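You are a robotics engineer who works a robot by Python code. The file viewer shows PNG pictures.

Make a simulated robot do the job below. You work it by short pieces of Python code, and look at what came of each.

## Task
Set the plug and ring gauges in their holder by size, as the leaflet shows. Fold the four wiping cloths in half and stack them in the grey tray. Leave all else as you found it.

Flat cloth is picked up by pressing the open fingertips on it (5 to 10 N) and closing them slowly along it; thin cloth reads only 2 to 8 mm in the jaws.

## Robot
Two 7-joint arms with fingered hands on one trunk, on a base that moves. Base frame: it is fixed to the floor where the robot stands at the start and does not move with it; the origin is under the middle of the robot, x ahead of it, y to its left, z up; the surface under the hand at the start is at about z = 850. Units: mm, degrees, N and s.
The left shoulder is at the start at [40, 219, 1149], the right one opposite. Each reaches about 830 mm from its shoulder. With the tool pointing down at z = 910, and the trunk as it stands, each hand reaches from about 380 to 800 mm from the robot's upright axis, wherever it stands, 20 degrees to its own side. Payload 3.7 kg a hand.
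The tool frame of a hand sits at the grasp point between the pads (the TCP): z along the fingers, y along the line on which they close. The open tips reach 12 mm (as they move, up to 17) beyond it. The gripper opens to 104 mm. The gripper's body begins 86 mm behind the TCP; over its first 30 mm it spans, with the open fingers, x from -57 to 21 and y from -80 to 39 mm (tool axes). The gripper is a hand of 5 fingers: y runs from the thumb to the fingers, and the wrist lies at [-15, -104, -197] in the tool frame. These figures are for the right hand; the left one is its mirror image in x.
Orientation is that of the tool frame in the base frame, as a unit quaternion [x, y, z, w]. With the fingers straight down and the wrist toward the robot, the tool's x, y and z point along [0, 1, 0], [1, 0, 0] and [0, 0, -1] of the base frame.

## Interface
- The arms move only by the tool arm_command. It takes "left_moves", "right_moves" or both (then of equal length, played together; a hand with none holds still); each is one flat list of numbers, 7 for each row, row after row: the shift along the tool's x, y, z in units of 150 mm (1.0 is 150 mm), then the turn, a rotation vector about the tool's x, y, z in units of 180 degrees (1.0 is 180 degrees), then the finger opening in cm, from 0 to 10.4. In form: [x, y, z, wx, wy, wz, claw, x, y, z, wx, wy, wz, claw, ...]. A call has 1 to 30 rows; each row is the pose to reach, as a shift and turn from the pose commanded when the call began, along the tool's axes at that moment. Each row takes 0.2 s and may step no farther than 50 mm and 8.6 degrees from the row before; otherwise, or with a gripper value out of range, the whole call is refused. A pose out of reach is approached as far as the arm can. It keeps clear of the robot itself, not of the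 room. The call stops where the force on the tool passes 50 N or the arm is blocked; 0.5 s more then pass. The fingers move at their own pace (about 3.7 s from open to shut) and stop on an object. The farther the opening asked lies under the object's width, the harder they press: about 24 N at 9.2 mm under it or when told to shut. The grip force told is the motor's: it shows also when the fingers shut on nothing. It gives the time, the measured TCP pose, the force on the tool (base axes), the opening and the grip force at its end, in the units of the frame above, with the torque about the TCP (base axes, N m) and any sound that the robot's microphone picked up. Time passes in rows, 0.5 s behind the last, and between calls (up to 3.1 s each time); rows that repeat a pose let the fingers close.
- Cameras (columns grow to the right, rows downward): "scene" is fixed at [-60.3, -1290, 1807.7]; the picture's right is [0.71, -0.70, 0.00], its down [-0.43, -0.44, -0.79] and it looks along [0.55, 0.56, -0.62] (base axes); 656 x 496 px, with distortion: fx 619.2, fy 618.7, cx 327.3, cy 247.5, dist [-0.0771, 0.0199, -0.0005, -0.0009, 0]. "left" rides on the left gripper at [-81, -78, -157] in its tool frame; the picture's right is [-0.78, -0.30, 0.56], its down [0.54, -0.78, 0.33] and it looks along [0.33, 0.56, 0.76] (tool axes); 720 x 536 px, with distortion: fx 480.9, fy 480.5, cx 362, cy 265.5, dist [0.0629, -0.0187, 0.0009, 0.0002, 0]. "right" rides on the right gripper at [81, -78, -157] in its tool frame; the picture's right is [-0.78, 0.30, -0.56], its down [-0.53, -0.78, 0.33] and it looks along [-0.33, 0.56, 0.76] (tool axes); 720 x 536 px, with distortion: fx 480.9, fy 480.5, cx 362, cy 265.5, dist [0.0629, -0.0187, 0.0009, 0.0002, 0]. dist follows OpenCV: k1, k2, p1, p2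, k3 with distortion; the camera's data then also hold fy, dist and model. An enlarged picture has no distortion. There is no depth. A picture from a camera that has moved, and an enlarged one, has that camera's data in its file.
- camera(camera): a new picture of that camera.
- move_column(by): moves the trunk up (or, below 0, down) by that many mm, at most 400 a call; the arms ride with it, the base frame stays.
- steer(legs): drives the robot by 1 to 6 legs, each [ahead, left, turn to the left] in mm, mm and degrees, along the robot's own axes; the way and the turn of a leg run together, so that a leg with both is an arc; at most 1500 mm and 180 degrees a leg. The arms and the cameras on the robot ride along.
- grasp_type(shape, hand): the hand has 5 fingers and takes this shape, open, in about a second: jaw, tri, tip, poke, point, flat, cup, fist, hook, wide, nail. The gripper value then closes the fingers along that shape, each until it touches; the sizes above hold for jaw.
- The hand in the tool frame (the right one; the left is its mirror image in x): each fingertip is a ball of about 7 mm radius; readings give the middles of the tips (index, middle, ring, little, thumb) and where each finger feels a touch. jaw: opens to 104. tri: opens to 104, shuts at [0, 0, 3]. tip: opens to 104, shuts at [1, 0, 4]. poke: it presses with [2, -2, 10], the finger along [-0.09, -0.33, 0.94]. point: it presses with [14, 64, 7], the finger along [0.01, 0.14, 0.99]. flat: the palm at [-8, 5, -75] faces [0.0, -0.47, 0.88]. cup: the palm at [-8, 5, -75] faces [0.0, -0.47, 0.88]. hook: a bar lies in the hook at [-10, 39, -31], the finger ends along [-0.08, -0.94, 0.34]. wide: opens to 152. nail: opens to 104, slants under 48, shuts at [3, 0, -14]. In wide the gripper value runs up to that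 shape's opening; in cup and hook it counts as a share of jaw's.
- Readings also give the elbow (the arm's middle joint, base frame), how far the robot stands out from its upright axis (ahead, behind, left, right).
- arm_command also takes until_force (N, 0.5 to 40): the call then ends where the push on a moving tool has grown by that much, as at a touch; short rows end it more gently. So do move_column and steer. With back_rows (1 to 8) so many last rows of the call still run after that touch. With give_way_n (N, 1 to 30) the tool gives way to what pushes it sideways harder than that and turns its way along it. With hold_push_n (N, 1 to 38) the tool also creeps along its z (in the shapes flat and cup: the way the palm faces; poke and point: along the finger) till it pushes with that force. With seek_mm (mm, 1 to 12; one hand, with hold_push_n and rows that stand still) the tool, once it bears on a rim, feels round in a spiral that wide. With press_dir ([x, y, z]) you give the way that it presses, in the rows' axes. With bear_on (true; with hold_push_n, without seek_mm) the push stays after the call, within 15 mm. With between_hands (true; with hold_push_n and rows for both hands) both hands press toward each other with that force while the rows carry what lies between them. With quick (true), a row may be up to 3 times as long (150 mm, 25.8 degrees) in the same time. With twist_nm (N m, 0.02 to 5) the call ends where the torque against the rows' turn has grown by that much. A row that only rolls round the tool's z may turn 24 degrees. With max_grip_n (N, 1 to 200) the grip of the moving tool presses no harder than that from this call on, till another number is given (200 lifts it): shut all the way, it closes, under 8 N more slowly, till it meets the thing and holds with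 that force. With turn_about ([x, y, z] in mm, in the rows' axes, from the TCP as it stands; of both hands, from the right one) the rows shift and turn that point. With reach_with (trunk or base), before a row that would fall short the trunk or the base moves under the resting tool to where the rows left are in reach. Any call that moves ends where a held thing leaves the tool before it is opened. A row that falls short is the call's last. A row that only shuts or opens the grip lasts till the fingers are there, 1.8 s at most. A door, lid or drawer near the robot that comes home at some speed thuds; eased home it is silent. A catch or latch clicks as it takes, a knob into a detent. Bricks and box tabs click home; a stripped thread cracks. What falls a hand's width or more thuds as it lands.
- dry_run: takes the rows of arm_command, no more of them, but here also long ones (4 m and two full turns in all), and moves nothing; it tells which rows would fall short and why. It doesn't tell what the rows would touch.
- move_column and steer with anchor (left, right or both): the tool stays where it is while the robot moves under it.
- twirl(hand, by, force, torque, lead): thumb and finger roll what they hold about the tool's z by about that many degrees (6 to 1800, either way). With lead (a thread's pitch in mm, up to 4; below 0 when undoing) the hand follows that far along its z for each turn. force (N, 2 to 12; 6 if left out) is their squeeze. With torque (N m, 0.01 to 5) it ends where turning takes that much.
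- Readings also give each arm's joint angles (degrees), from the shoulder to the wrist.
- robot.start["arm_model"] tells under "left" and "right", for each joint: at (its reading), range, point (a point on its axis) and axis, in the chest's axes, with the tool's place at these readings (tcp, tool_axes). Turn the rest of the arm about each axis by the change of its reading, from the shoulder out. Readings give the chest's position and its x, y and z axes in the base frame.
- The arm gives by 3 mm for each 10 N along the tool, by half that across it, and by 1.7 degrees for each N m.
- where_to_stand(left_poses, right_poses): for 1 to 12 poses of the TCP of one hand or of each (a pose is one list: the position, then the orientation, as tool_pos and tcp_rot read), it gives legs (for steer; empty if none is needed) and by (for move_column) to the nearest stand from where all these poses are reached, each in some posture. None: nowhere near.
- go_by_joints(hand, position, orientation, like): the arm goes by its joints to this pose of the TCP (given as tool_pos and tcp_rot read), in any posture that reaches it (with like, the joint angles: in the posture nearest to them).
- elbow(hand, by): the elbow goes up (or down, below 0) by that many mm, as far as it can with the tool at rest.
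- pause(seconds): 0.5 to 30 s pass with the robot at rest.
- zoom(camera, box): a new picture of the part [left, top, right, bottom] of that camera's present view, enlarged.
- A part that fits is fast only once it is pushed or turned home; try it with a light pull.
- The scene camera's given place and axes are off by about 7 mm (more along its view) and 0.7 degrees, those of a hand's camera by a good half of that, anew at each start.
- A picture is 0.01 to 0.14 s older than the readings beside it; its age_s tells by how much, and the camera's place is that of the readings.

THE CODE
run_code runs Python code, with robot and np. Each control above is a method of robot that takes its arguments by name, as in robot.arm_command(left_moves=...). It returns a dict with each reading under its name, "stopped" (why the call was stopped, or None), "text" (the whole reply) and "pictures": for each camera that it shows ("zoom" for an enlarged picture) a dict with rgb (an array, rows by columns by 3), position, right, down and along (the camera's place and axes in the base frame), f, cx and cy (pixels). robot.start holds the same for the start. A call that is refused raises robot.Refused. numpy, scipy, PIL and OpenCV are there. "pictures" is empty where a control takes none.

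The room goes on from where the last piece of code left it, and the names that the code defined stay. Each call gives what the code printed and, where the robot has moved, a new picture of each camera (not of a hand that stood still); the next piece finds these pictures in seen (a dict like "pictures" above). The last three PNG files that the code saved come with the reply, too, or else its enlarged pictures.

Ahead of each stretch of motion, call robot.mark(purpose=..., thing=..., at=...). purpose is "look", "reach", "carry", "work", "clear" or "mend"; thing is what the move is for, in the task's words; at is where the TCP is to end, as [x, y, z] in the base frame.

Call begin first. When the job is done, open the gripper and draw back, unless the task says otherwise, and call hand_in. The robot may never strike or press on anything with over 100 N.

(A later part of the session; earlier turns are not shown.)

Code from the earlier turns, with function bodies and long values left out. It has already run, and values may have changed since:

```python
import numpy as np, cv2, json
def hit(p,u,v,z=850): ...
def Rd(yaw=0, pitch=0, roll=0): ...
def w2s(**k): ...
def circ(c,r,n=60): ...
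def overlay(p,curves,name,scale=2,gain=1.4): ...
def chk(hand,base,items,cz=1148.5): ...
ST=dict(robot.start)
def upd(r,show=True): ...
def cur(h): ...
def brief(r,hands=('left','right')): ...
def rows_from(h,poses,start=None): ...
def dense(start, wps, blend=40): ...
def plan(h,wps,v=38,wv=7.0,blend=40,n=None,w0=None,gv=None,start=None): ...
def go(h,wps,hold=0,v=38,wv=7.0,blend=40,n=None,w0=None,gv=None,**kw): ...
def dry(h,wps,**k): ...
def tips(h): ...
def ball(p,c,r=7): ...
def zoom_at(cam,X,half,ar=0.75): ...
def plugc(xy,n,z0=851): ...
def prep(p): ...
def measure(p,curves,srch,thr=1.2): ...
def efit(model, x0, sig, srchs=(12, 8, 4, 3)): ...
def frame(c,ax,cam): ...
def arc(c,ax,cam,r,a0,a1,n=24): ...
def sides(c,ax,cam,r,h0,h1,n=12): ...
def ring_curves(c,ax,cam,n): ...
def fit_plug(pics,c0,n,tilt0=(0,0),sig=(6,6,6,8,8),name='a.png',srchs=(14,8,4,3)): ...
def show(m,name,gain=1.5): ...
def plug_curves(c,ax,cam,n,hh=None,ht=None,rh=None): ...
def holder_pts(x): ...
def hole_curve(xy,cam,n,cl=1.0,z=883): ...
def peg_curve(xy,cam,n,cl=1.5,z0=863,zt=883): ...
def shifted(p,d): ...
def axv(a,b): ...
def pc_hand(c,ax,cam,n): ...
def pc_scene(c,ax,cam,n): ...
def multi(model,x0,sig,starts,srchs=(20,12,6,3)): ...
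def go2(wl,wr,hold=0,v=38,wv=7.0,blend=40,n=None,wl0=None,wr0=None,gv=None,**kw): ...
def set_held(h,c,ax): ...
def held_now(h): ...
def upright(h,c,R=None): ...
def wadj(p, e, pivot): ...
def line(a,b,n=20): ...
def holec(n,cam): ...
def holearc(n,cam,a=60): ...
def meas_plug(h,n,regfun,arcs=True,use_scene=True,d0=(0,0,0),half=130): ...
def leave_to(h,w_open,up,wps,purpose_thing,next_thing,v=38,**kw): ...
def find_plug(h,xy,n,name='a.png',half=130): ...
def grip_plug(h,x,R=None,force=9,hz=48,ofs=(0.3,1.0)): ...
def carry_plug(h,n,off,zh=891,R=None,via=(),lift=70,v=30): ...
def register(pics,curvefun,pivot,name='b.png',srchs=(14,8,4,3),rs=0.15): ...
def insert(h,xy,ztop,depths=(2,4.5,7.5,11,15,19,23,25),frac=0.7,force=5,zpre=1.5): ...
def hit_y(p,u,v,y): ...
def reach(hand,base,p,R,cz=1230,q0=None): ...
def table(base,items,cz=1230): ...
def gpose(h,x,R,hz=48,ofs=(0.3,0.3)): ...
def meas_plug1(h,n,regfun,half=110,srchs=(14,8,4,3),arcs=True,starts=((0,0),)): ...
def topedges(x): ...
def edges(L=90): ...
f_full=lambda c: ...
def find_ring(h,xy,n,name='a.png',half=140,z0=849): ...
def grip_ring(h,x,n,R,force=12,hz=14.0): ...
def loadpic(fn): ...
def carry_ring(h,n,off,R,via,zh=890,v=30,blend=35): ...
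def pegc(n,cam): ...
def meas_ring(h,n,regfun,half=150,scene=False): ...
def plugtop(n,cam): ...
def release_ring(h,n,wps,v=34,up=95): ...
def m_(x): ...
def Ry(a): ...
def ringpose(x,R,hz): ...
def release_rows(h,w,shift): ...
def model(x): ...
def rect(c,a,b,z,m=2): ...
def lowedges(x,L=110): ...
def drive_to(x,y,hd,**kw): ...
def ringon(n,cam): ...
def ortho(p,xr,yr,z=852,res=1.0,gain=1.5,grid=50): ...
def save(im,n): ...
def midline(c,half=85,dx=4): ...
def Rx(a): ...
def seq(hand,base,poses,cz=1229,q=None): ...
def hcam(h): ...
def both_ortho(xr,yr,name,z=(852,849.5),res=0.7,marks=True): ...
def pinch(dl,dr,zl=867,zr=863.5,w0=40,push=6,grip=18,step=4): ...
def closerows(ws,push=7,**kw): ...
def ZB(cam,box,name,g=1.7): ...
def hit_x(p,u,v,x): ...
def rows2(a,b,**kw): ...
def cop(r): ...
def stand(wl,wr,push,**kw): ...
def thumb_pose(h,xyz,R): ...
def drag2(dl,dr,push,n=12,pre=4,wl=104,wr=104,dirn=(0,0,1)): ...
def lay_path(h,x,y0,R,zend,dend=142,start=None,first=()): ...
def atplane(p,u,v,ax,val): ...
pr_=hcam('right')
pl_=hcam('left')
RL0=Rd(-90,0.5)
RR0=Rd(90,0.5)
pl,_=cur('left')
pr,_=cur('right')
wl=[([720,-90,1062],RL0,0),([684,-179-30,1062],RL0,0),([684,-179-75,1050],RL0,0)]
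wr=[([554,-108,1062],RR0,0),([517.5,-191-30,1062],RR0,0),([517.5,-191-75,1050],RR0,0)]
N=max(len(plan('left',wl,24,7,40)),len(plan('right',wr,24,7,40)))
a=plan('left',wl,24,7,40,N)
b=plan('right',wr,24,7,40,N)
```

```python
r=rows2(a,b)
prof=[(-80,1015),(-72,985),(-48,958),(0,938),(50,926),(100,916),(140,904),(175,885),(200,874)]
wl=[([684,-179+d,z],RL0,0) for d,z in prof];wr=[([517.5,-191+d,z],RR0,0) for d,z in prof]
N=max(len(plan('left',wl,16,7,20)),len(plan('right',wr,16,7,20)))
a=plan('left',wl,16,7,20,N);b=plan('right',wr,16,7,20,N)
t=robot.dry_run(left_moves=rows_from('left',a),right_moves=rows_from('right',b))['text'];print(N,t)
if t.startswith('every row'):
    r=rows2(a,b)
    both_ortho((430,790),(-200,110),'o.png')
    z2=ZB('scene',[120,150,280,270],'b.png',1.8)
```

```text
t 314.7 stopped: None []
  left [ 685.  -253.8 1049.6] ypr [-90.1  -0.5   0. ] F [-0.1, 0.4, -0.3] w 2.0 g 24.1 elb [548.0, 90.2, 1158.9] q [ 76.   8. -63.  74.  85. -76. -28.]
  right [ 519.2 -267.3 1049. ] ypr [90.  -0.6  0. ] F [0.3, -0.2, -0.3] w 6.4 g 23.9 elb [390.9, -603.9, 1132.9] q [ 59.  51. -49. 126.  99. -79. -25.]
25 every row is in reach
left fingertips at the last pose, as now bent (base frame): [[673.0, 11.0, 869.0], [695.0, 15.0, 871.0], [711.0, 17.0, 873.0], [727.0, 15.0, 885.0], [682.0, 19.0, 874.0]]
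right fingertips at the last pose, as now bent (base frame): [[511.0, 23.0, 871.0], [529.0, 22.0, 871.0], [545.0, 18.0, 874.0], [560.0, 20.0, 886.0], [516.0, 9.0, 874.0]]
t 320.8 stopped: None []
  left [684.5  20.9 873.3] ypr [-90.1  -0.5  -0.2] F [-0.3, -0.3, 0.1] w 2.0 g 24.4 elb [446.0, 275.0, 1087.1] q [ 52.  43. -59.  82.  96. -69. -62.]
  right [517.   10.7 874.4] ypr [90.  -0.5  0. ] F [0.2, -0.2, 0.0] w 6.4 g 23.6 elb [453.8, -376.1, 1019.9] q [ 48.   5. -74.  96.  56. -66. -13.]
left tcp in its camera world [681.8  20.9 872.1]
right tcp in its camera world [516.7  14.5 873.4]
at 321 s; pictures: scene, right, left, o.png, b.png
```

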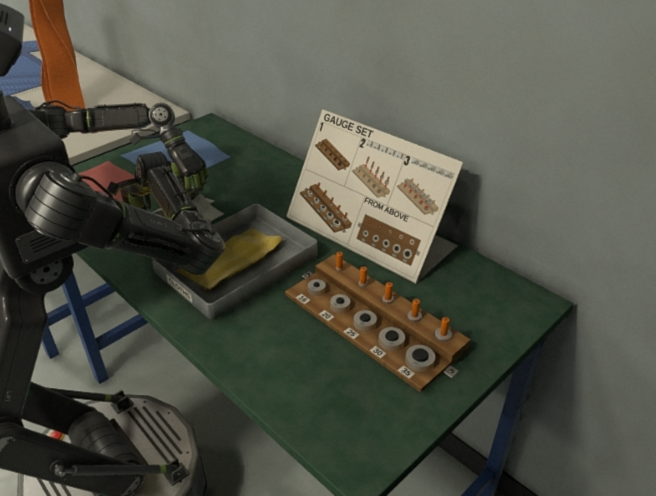

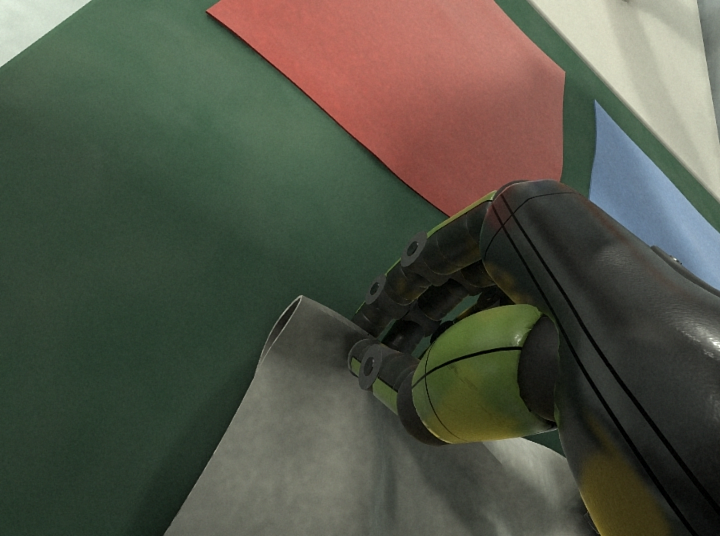

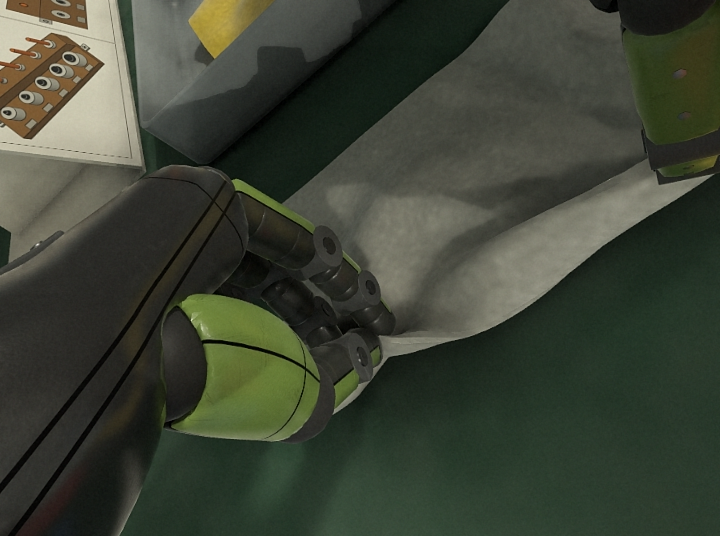

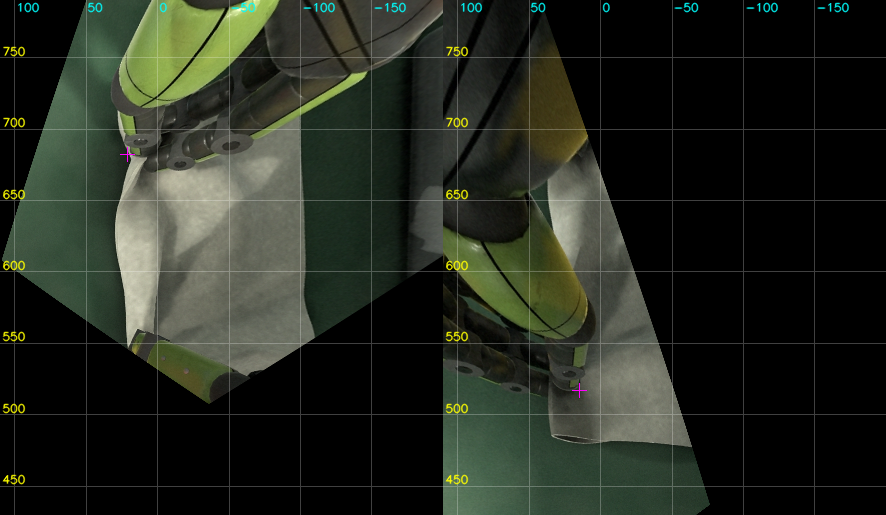

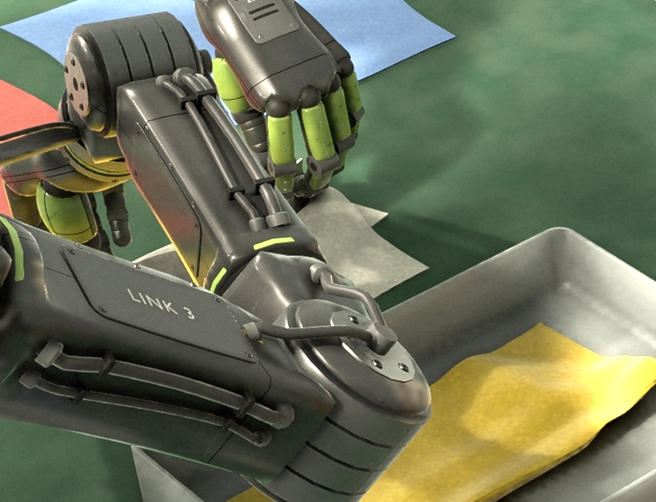

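```python
print('top far',hit(z2,428,267,854).round(0),'bottom far',hit(z2,388,215,852).round(0), 'top edge',hit(z2,378,298,854).round(0),'top far edge',hit(z2,352,205,858).round(0),hit(z2,335,190,868).round(0))
z3=ZB('left',[280,0,720,380],'c.png',2.0)
z1=ZB('right',[140,270,400,536],'a.png',2.0)
z6=ZB('scene',[140,195,200,250],'b.png',2.2)
```

```text
top far [ 709. -108.  854.] bottom far [730. -35. 852.] top edge [ 664. -113.  854.] top far edge [715. -15. 858.] [710.  -4. 868.]
at 321 s; pictures: c.png, a.png, b.png
```

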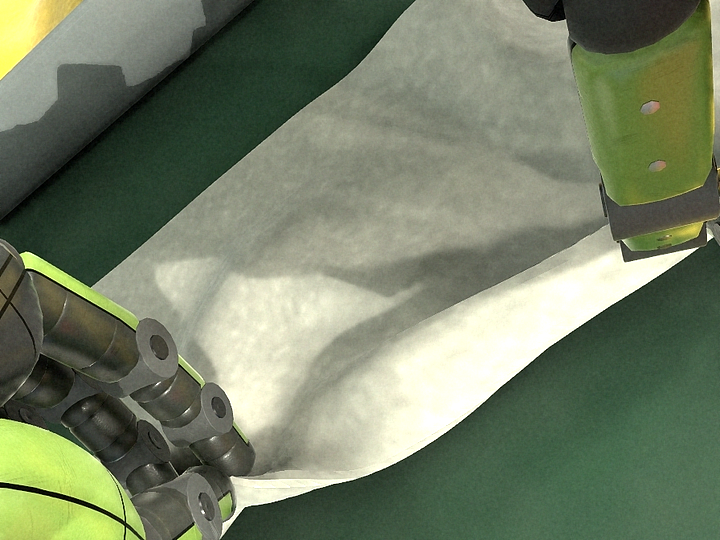

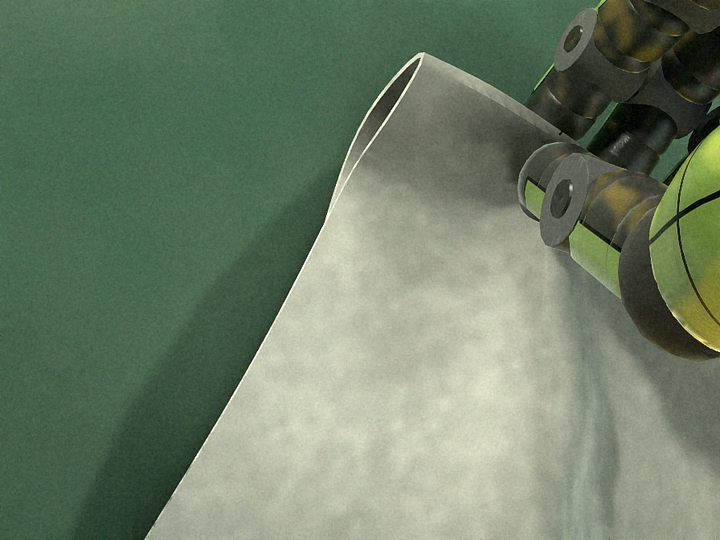

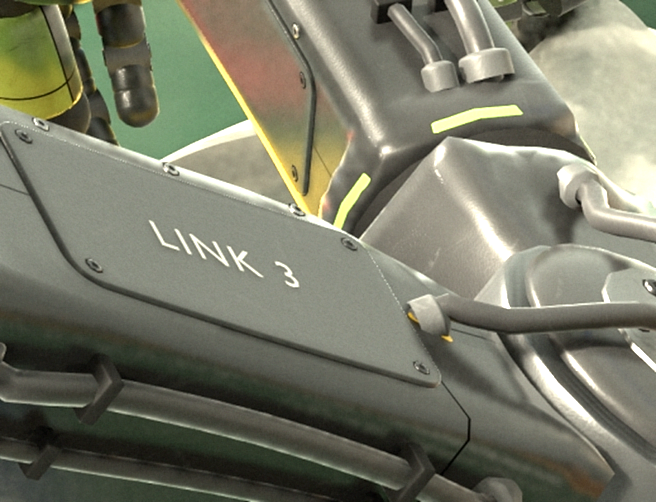

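```python
robot.mark(purpose='mend',thing='white wiping cloth',at=[684,22,880])
pl,_=cur('left');pr,_=cur('right')
RLd=Rd(-90,-3);RRd=Rd(90,4)
a=[(pl+[0,dy,dz],Rd(-90,0.5-3.5*s),w) for dy,dz,w,s in [(2,0,14,0),(5,1,28,.2),(7,3,42,.5),(5,5,54,.8),(2,6,58,1)]]
b=[(pr+[0,dy,dz],Rd(90,0.5+3.5*s),w) for dy,dz,w,s in [(2,0,14,0),(5,1,28,.2),(5,3,42,.5),(0,5,54,.8),(-5,6,58,1)]]
r=rows2(a,b)
both_ortho((430,790),(-200,110),'o.png')
z2=ZB('scene',[120,150,280,270],'b.png',1.8)
```

```text
t 322.4 stopped: None []
  left [683.6  23.2 879.8] ypr [-89.5   2.7   0. ] F [0.2, -0.3, 0.0] w 55.7 g 0.1 elb [448.9, 276.2, 1092.9] q [ 54.  43. -60.  84.  93. -70. -58.]
  right [516.4   5.6 880.1] ypr [89.9 -3.9  0.2] F [0.1, -0.2, -0.5] w 55.7 g 0.0 elb [448.0, -390.0, 1015.0] q [ 46.   7. -73.  99.  57. -64. -14.]
left tcp in its camera world [680.9  23.2 878.6]
right tcp in its camera world [516.1   9.5 879.4]
at 322 s; pictures: scene, right, left, o.png, b.png
```

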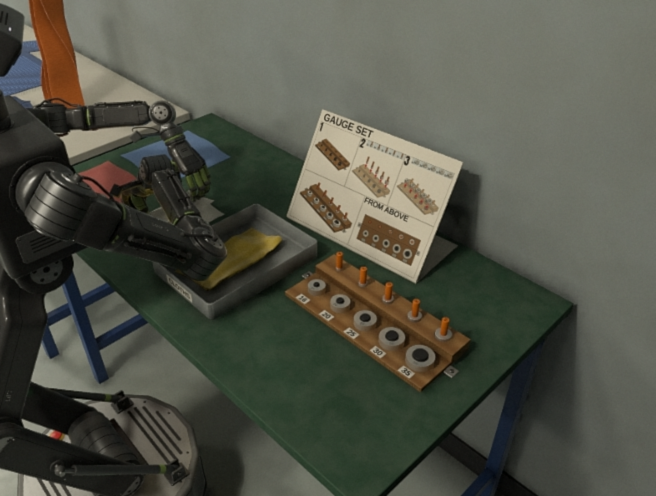

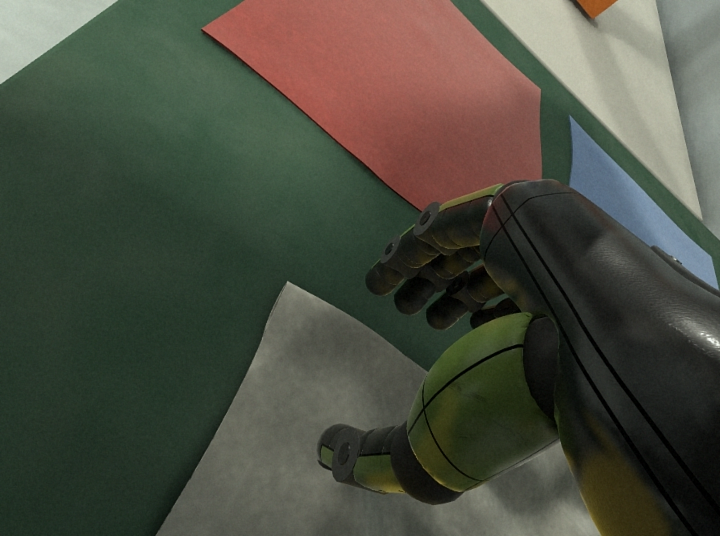

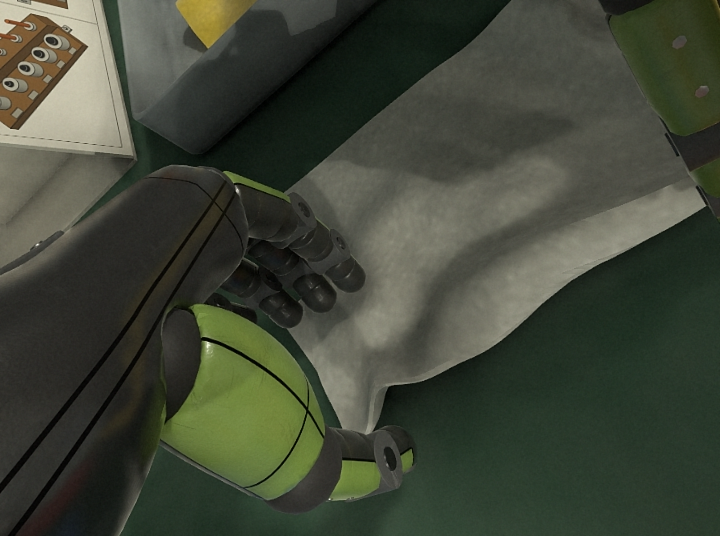

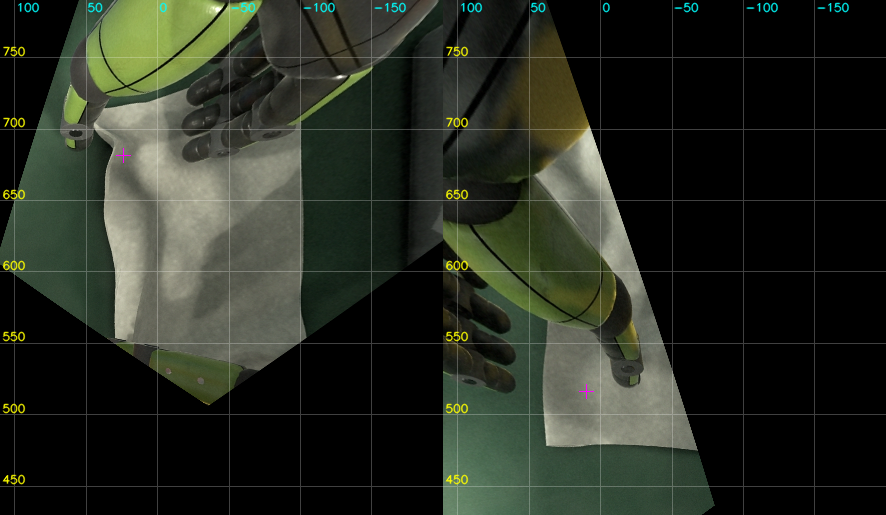

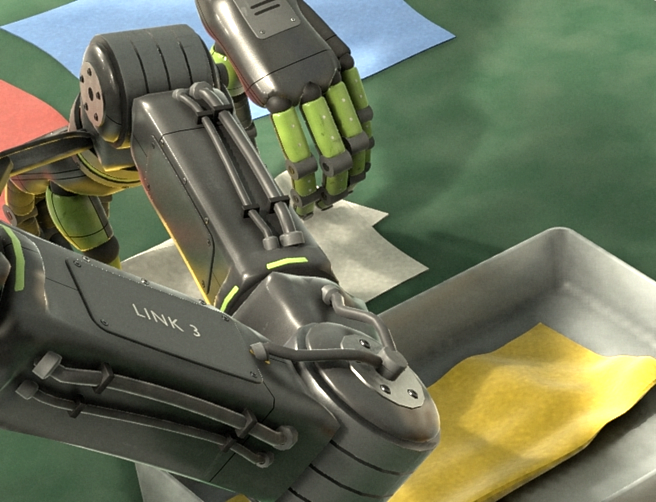

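```python
pl,_=cur('left');pr,_=cur('right')
r=go2([([pl[0]-4,pl[1],868.5],RLd,58)],[([pr[0],pr[1],868.5],RRd,58)],v=8)
r=drag2((4,36),(0,20),3,n=10,pre=3,wl=58,wr=58)
print(r.get('left_mean force'),r.get('right_mean force'))
both_ortho((430,790),(-200,130),'o.png')
z2=ZB('scene',[120,150,280,270],'b.png',1.8)
```

```text
t 323.6 stopped: None []
  left [680.6  22.7 868.1] ypr [-90.1   3.1   0.3] F [0.5, -0.1, 0.1] w 56.3 g 0.1 elb [445.9, 274.9, 1089.0] q [ 52.  43. -61.  84.  92. -69. -59.]
  right [517.4   5.7 868.6] ypr [90.  -4.1  0. ] F [0.4, -0.3, 0.0] w 56.0 g 0.0 elb [444.2, -391.0, 1011.3] q [ 45.   8. -73.  98.  57. -62. -16.]
t 326.9 stopped: None []
  left [683.8  58.9 865. ] ypr [-90.1   2.9   0.5] F [-0.3, -0.8, 2.0] w 57.1 g 0.0 elb [436.0, 287.9, 1092.2] q [ 51.  46. -59.  81.  95. -70. -65.]
  right [516.5  25.5 866. ] ypr [90.  -3.9 -0.1] F [0.1, -1.9, 4.9] w 58.0 g 0.1 elb [446.1, -371.1, 1011.0] q [ 46.   4. -74.  94.  56. -62. -15.]
None None
left tcp in its camera world [681.1  59.  863.8]
right tcp in its camera world [516.2  29.4 865.3]
at 327 s; pictures: scene, right, left, o.png, b.png
```

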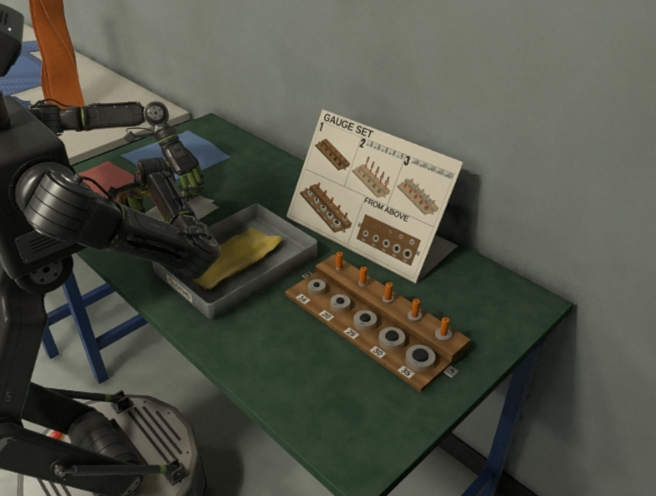

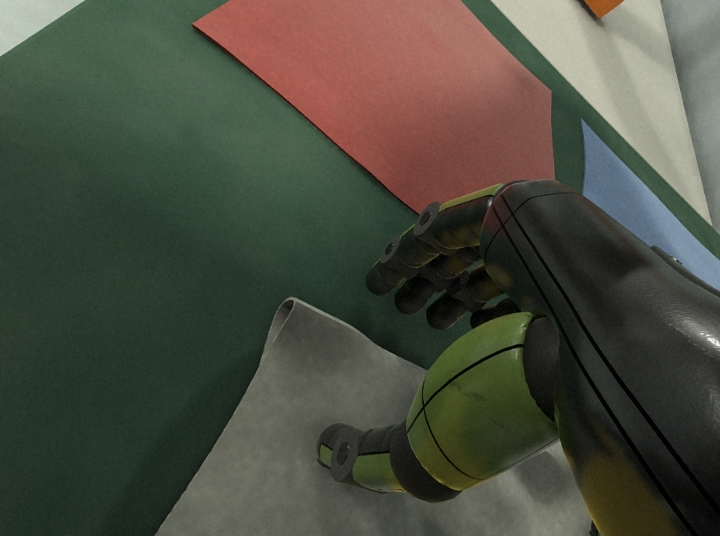

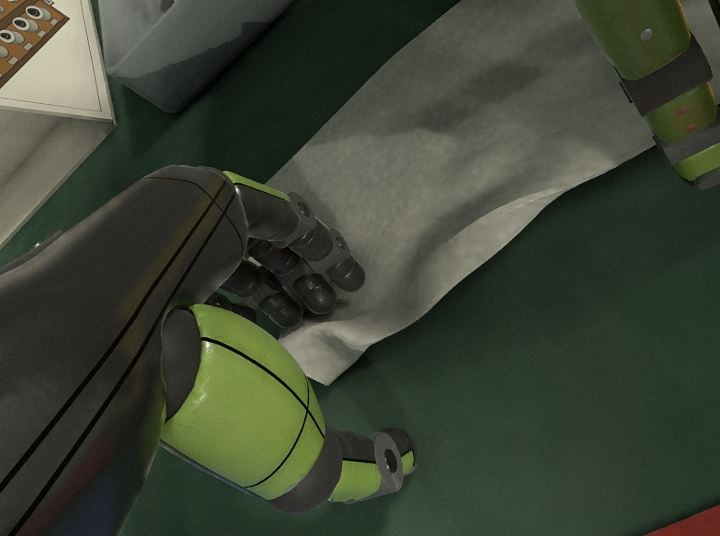

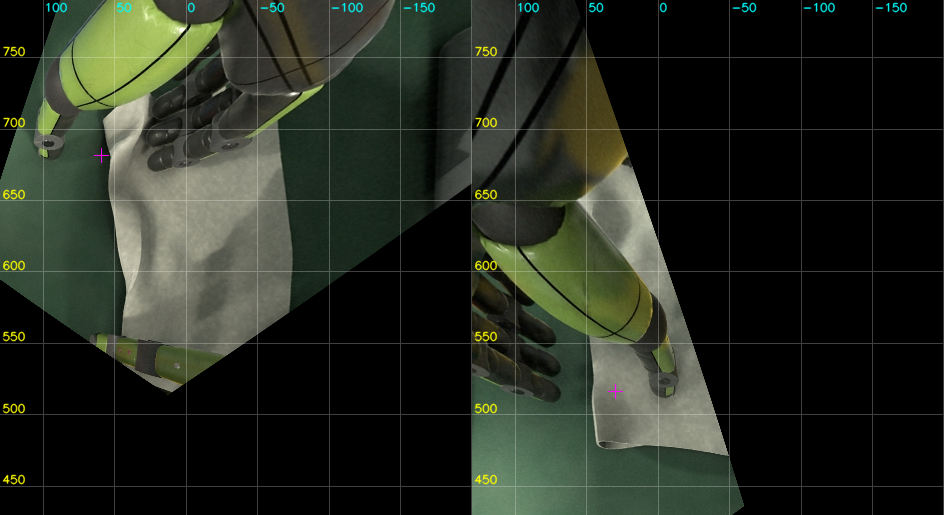

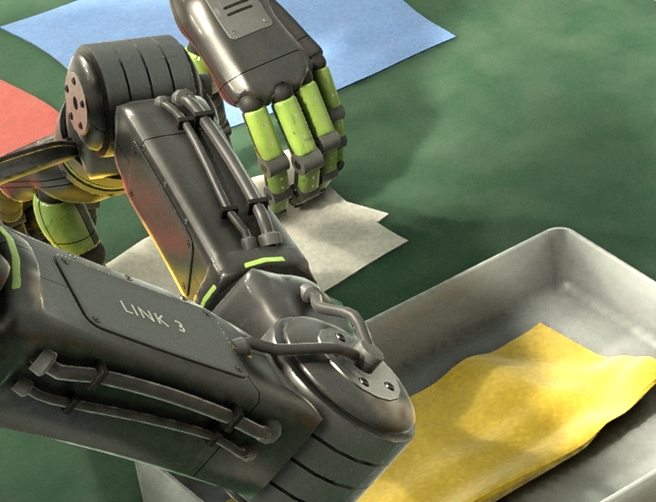

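```python
print('top far',hit(z2,409,241,854).round(0),'bottom far',hit(z2,388,215,852).round(0))
r=drag2((5,35),(0,16),3,n=9,pre=1,wl=58,wr=58)
both_ortho((430,790),(-160,150),'o.png')
z2=ZB('scene',[160,170,250,238],'b.png',1.8)
```

```text
top far [719. -74. 854.] bottom far [730. -35. 852.]
t 329.6 stopped: None []
  left [689.4  93.3 865.4] ypr [-90.3   2.9   0.1] F [-0.6, -1.5, 3.0] w 57.1 g 0.0 elb [431.0, 294.8, 1096.0] q [ 51.  48. -57.  77.  97. -73. -71.]
  right [516.9  41.4 865.6] ypr [90.  -3.9 -0.1] F [0.3, -1.6, 2.8] w 57.7 g 0.0 elb [448.0, -356.0, 1012.1] q [ 46.   1. -74.  92.  55. -62. -15.]
left tcp in its camera world [686.7  93.4 864.2]
right tcp in its camera world [516.6  45.3 864.9]
at 330 s; pictures: scene, right, left, o.png, b.png
```

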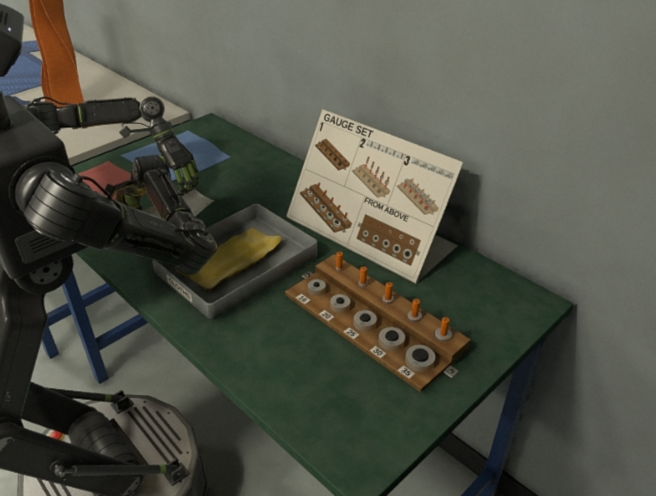

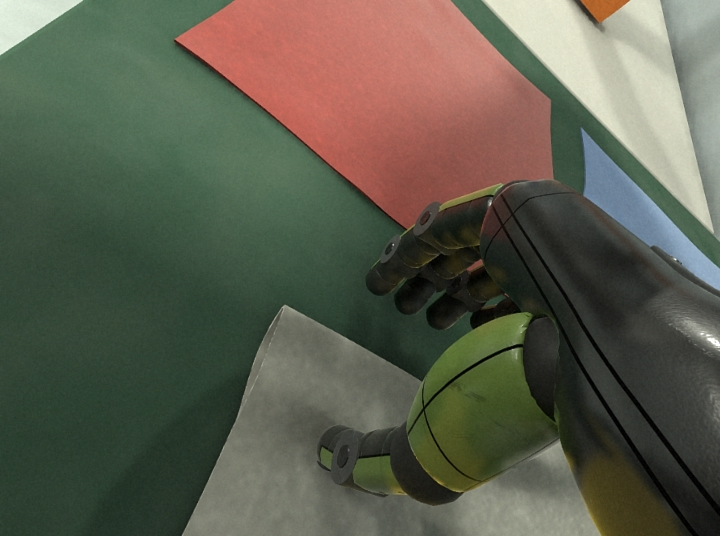

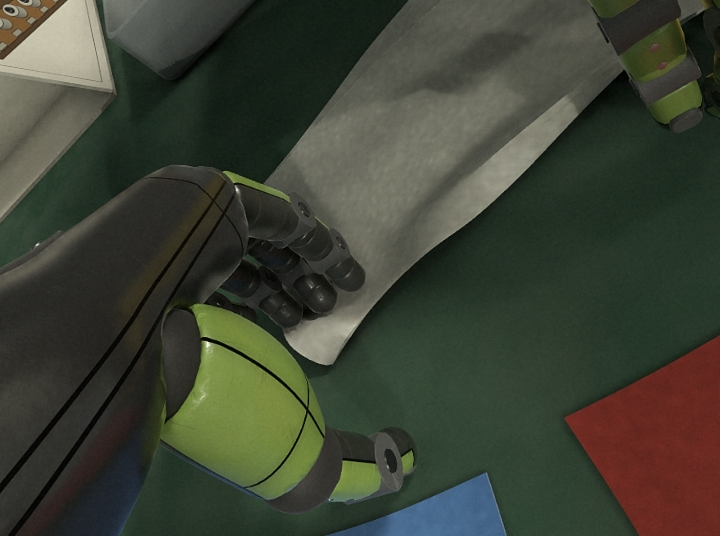

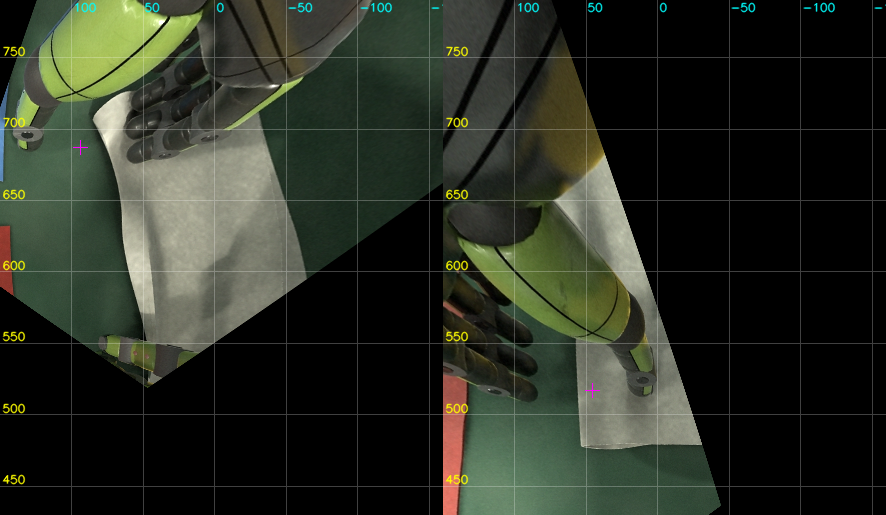

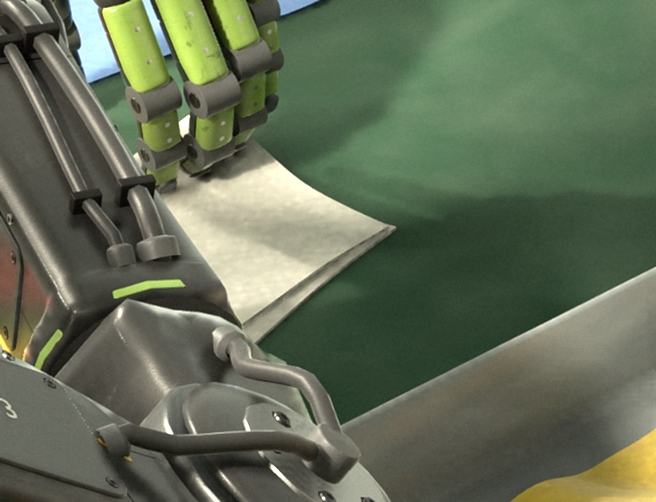

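```python
print('bottom hem',hit(z2,396,229,852).round(0),hit(z2,258,343,852).round(0),' top hem',hit(z2,390,226,855).round(0),hit(z2,243,324,855).round(0),hit(z2,243,324,865).round(0))
z3=ZB('left',[260,0,660,380],'c.png',2.0)
z1=ZB('right',[160,280,440,536],'a.png',2.0)
z6=ZB('scene',[110,180,200,248],'b.png',2.2)
print(tips('left').round(0));print(tips('right').round(0))
```

```text
bottom hem [730. -34. 852.] [647. -61. 852.]  top hem [728. -35. 855.] [648. -50. 855.] [641. -63. 865.]
[[685.  58. 860.]
 [701.  58. 859.]
 [717.  57. 864.]
 [731.  54. 876.]
 [689. 130. 864.]]
[[510.  77. 864.]
 [528.  78. 864.]
 [546.  78. 869.]
 [559.  78. 880.]
 [516.   5. 860.]]
at 330 s; pictures: c.png, a.png, b.png
```

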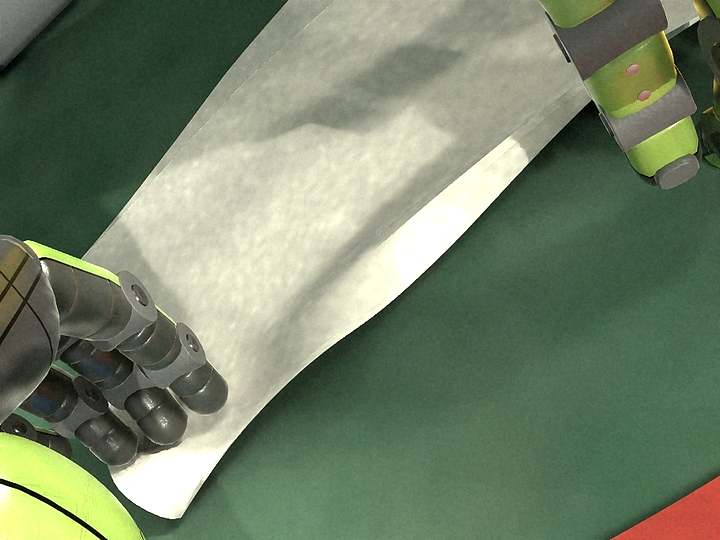

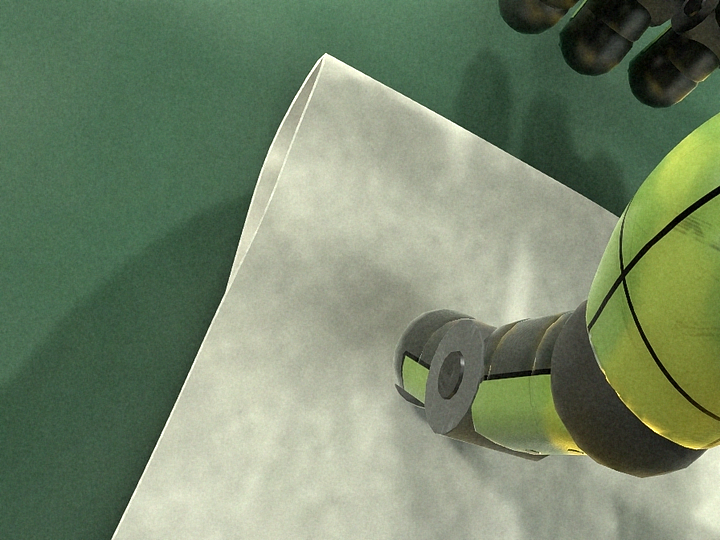

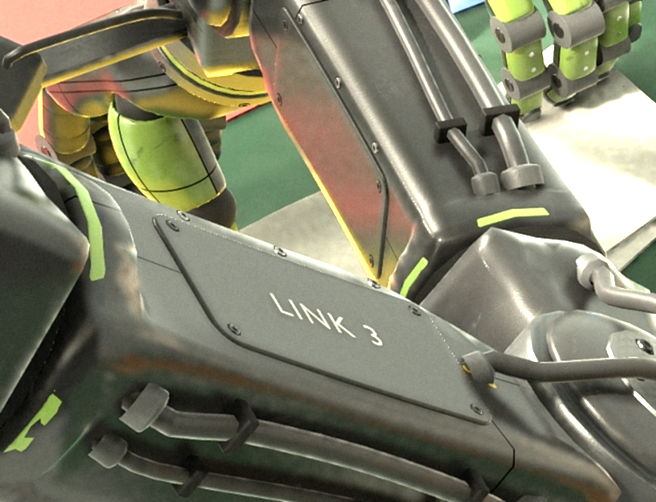

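```python
pl,_=cur('left');pr,_=cur('right')
RLp=Rd(-90,2.5);RRp=Rd(90,-2)
a=[(pl+[0,0,dz],Rd(-90,p),58) for dz,p in [(0,-2),(-1,0),(-2,1.5),(-2.6,2.5)]]
b=[(pr+[0,dy,dz],Rd(90,p),58) for dy,dz,p in [(1,4,4),(7,3.5,2),(12,1,-1),(12,-1.5,-2)]]
r=rows2(a,b)
pl,_=cur('left');pr,_=cur('right')
ws=[58,58,58]+list(range(54,0,-4))+[0,0,0]
a=[(pl+[0,-min(26,(58-w)/2),0],Rd(-90,2.5+2*(58-w)/58),w) for w in ws]
b=[(pr+[0,-min(29,(58-w)/2),0],Rd(90,-2-1.5*(58-w)/58),w) for w in ws]
r=rows2(a,b,hold_push_n=3)
print(r['left_fingertips'],r['right_fingertips'])
both_ortho((430,790),(-160,150),'o.png')
z2=ZB('scene',[160,170,250,238],'b.png',1.8)
```

```text
t 330.7 stopped: None []
  left [689.8  94.9 863.2] ypr [-90.   -2.1   0.2] F [-0.1, 0.1, 2.4] w 57.4 g 0.1 elb [425.0, 298.0, 1090.1] q [ 49.  48. -54.  75. 102. -72. -76.]
  right [516.4  54.3 863.4] ypr [90.   1.9 -0.2] F [0.0, -0.1, 0.4] w 57.1 g 0.1 elb [464.0, -330.1, 1032.2] q [ 51.  -3. -79.  87.  55. -64. -11.]
t 335.2 stopped: None []
  left [690.2  66.9 862.4] ypr [-89.9  -4.7  -0.2] F [0.7, -1.1, 2.7] w 9.5 g 23.9 elb [430.0, 288.1, 1083.0] q [ 48.  46. -54.  75. 102. -71. -74.]
  right [517.5  25.4 862.1] ypr [89.9  2.9  0.2] F [1.8, 1.0, 3.8] w 4.8 g 23.7 elb [464.2, -354.0, 1030.0] q [ 50.   1. -78.  91.  56. -66. -11.]
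[[-6.3, 13.0, 4.6], [10.5, 14.3, 2.7], [27.5, 9.1, 0.1], [43.2, 11.0, -12.3], [-1.0, -0.1, -1.2]] [[7.9, 9.1, 2.3], [-10.7, 6.9, 1.9], [-27.8, 6.5, 0.0], [-42.9, 6.5, -12.0], [0.2, 7.2, -3.5]]
left tcp in its camera world [687.5  66.8 861.2]
right tcp in its camera world [517.2  29.1 860.9]
at 335 s; pictures: scene, right, left, o.png, b.png
```

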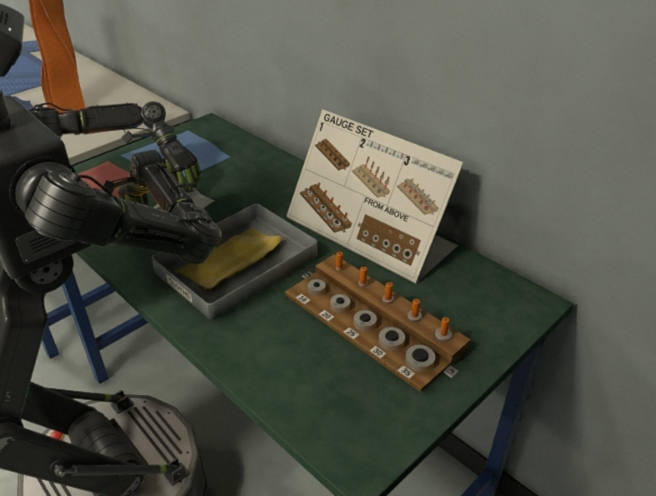

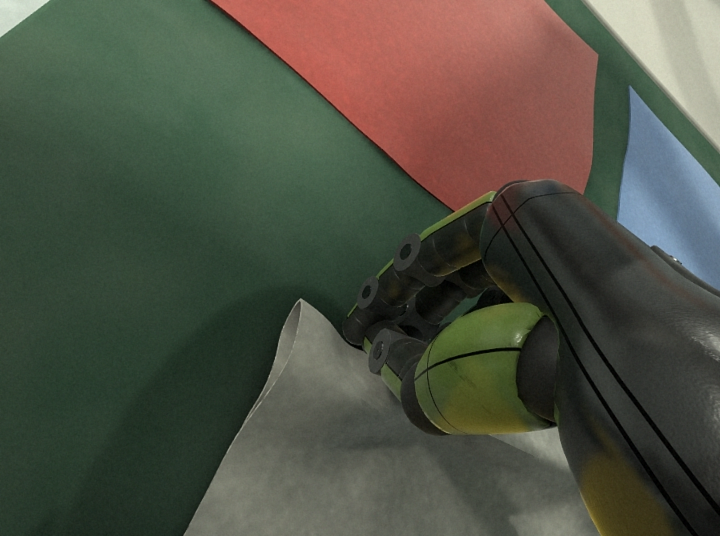

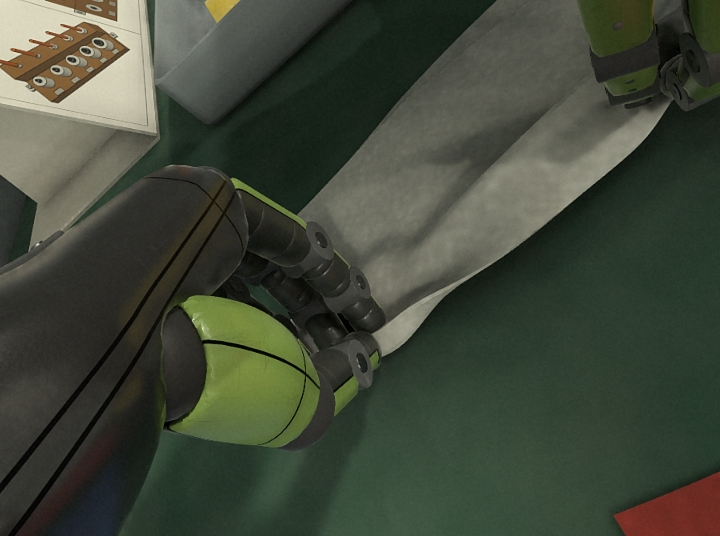

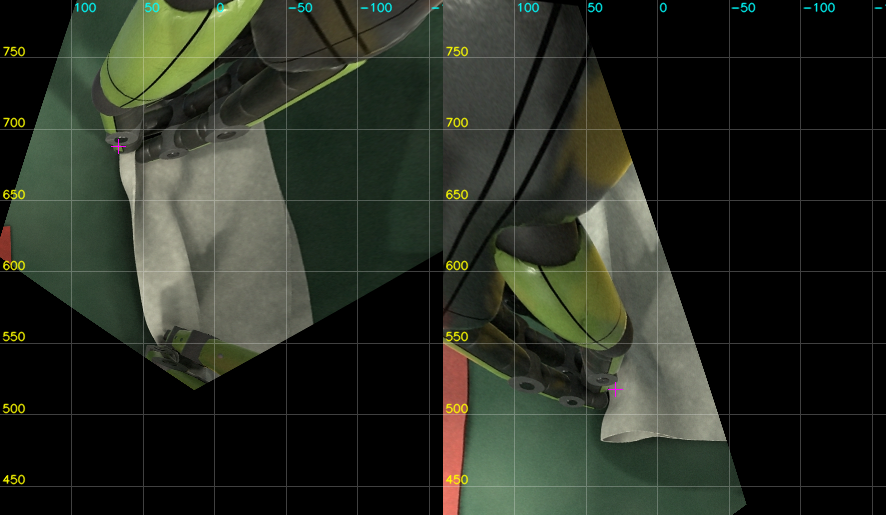

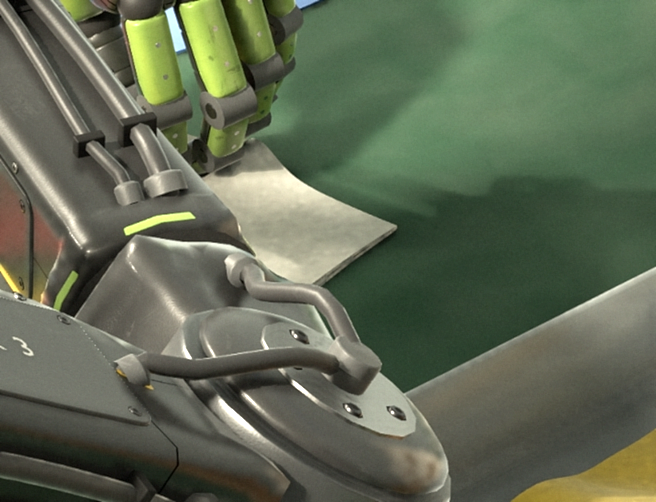

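```python
z1=ZB('right',[260,270,440,405],'a.png',2.6)
z3=ZB('left',[560,20,720,150],'c.png',2.4)
print(ST.get('right_touch'),ST.get('left_touch'))
print(r['text'])
```

```text
[None, None, None, None, [3.9, -69.1, 6.0]] [None, None, None, None, [-4.3, -40.3, 10.4]]
time: 335.2
left_tool_pos: [690.2, 66.9, 862.4]
left_tcp_rot: [0.999, 0.001, -0.002, 0.041]
left_ft_force: [0.7, -1.1, 2.7]
left_mean force: [-0.09, -1.03, 2.95]
left_moment: [-0.14, 0.0, 0.03]
left_width: 9.5
left_grasp_force: 23.9
left_shape: jaw
left_fingertips: [[-6.3, 13.0, 4.6], [10.5, 14.3, 2.7], [27.5, 9.1, 0.1], [43.2, 11.0, -12.3], [-1.0, -0.1, -1.2]]
left_joint angles: [48.2, 45.8, -54.0, 75.1, 102.2, -71.2, -74.1]
left_elbow: [430.0, 288.1, 1083.0]
right_tool_pos: [517.5, 25.4, 862.1]
right_tcp_rot: [0.001, 1.0, -0.025, -0.002]
right_ft_force: [1.8, 1.0, 3.8]
right_mean force: [1.49, 1.35, 3.95]
right_moment: [0.14, 0.0, -0.04]
right_width: 4.8
right_grasp_force: 23.7
right_shape: jaw
right_fingertips: [[7.9, 9.1, 2.3], [-10.7, 6.9, 1.9], [-27.8, 6.5, 0.0], [-42.9, 6.5, -12.0], [0.2, 7.2, -3.5]]
right_joint angles: [50.5, 0.9, -78.1, 91.3, 56.3, -65.8, -10.9]
right_elbow: [464.2, -354.0, 1030.0]
left joints allow a turn about the tool's z of: [110.0, -220.0]
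right joints allow a turn about the tool's z of: [70.0, -70.0]
trunk travel left (down, up): [-466.0, 5.0]
robot x, y, heading: [186.1, -136.7, -2.8]
stands out: [550.0, 290.0, 510.0, 270.0]
chest position: [189.8, -133.9, 1228.4]
chest axes: [[0.9988, -0.0497, -0.0024], [0.0497, 0.9988, -0.0017], [0.0025, 0.0015, 1.0]]
at 336 s; pictures: a.png, c.png
```

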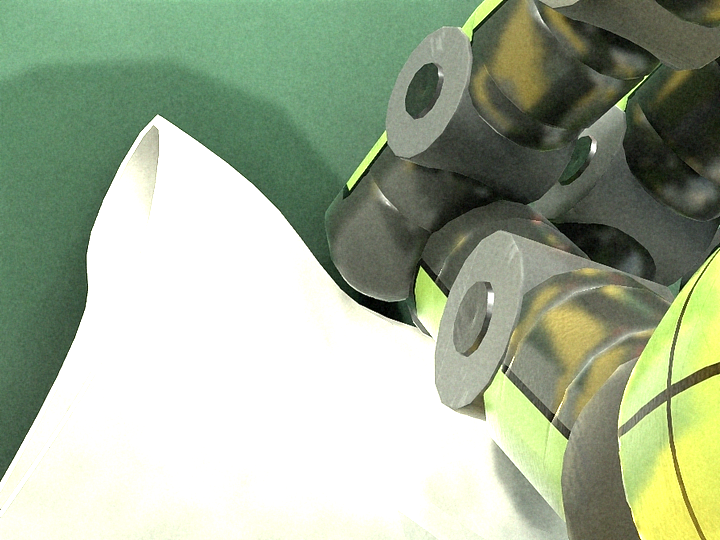

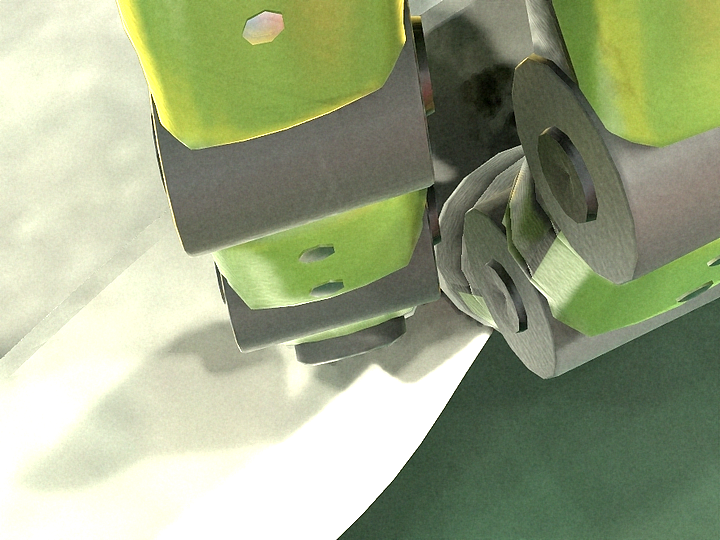

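```python
pr,_=cur('right')
b=[(pr+[0,dy,dz],Rd(90,p),w) for dy,dz,p,w in [(1,5,-2,8),(3,8,0,18),(6,9,2,30),(9,8,3,42),(10,7,3,46),(10,7,3,46)]]
r=brief(robot.arm_command(right_moves=rows_from('right',b)),('right',))
both_ortho((430,790),(-160,150),'o.png')
z1=ZB('right',[200,240,500,500],'a.png',1.6)
print(tips('right').round(0))
```

```text
t 337.1 stopped: None []
  right [517.4  34.3 867.3] ypr [90.5 -2.5 -0.1] F [0.2, -0.1, 0.1] w 45.9 g 0.0 elb [458.0, -362.2, 1023.2] q [ 49.   2. -77.  92.  57. -61. -13.]
left tcp in its camera world [687.   67.6 861.1]
right tcp in its camera world [517.1  38.1 866.5]
[[511.  64. 864.]
 [528.  65. 865.]
 [546.  65. 869.]
 [560.  66. 881.]
 [518.   3. 864.]]
at 337 s; pictures: scene, right, o.png, a.png
```

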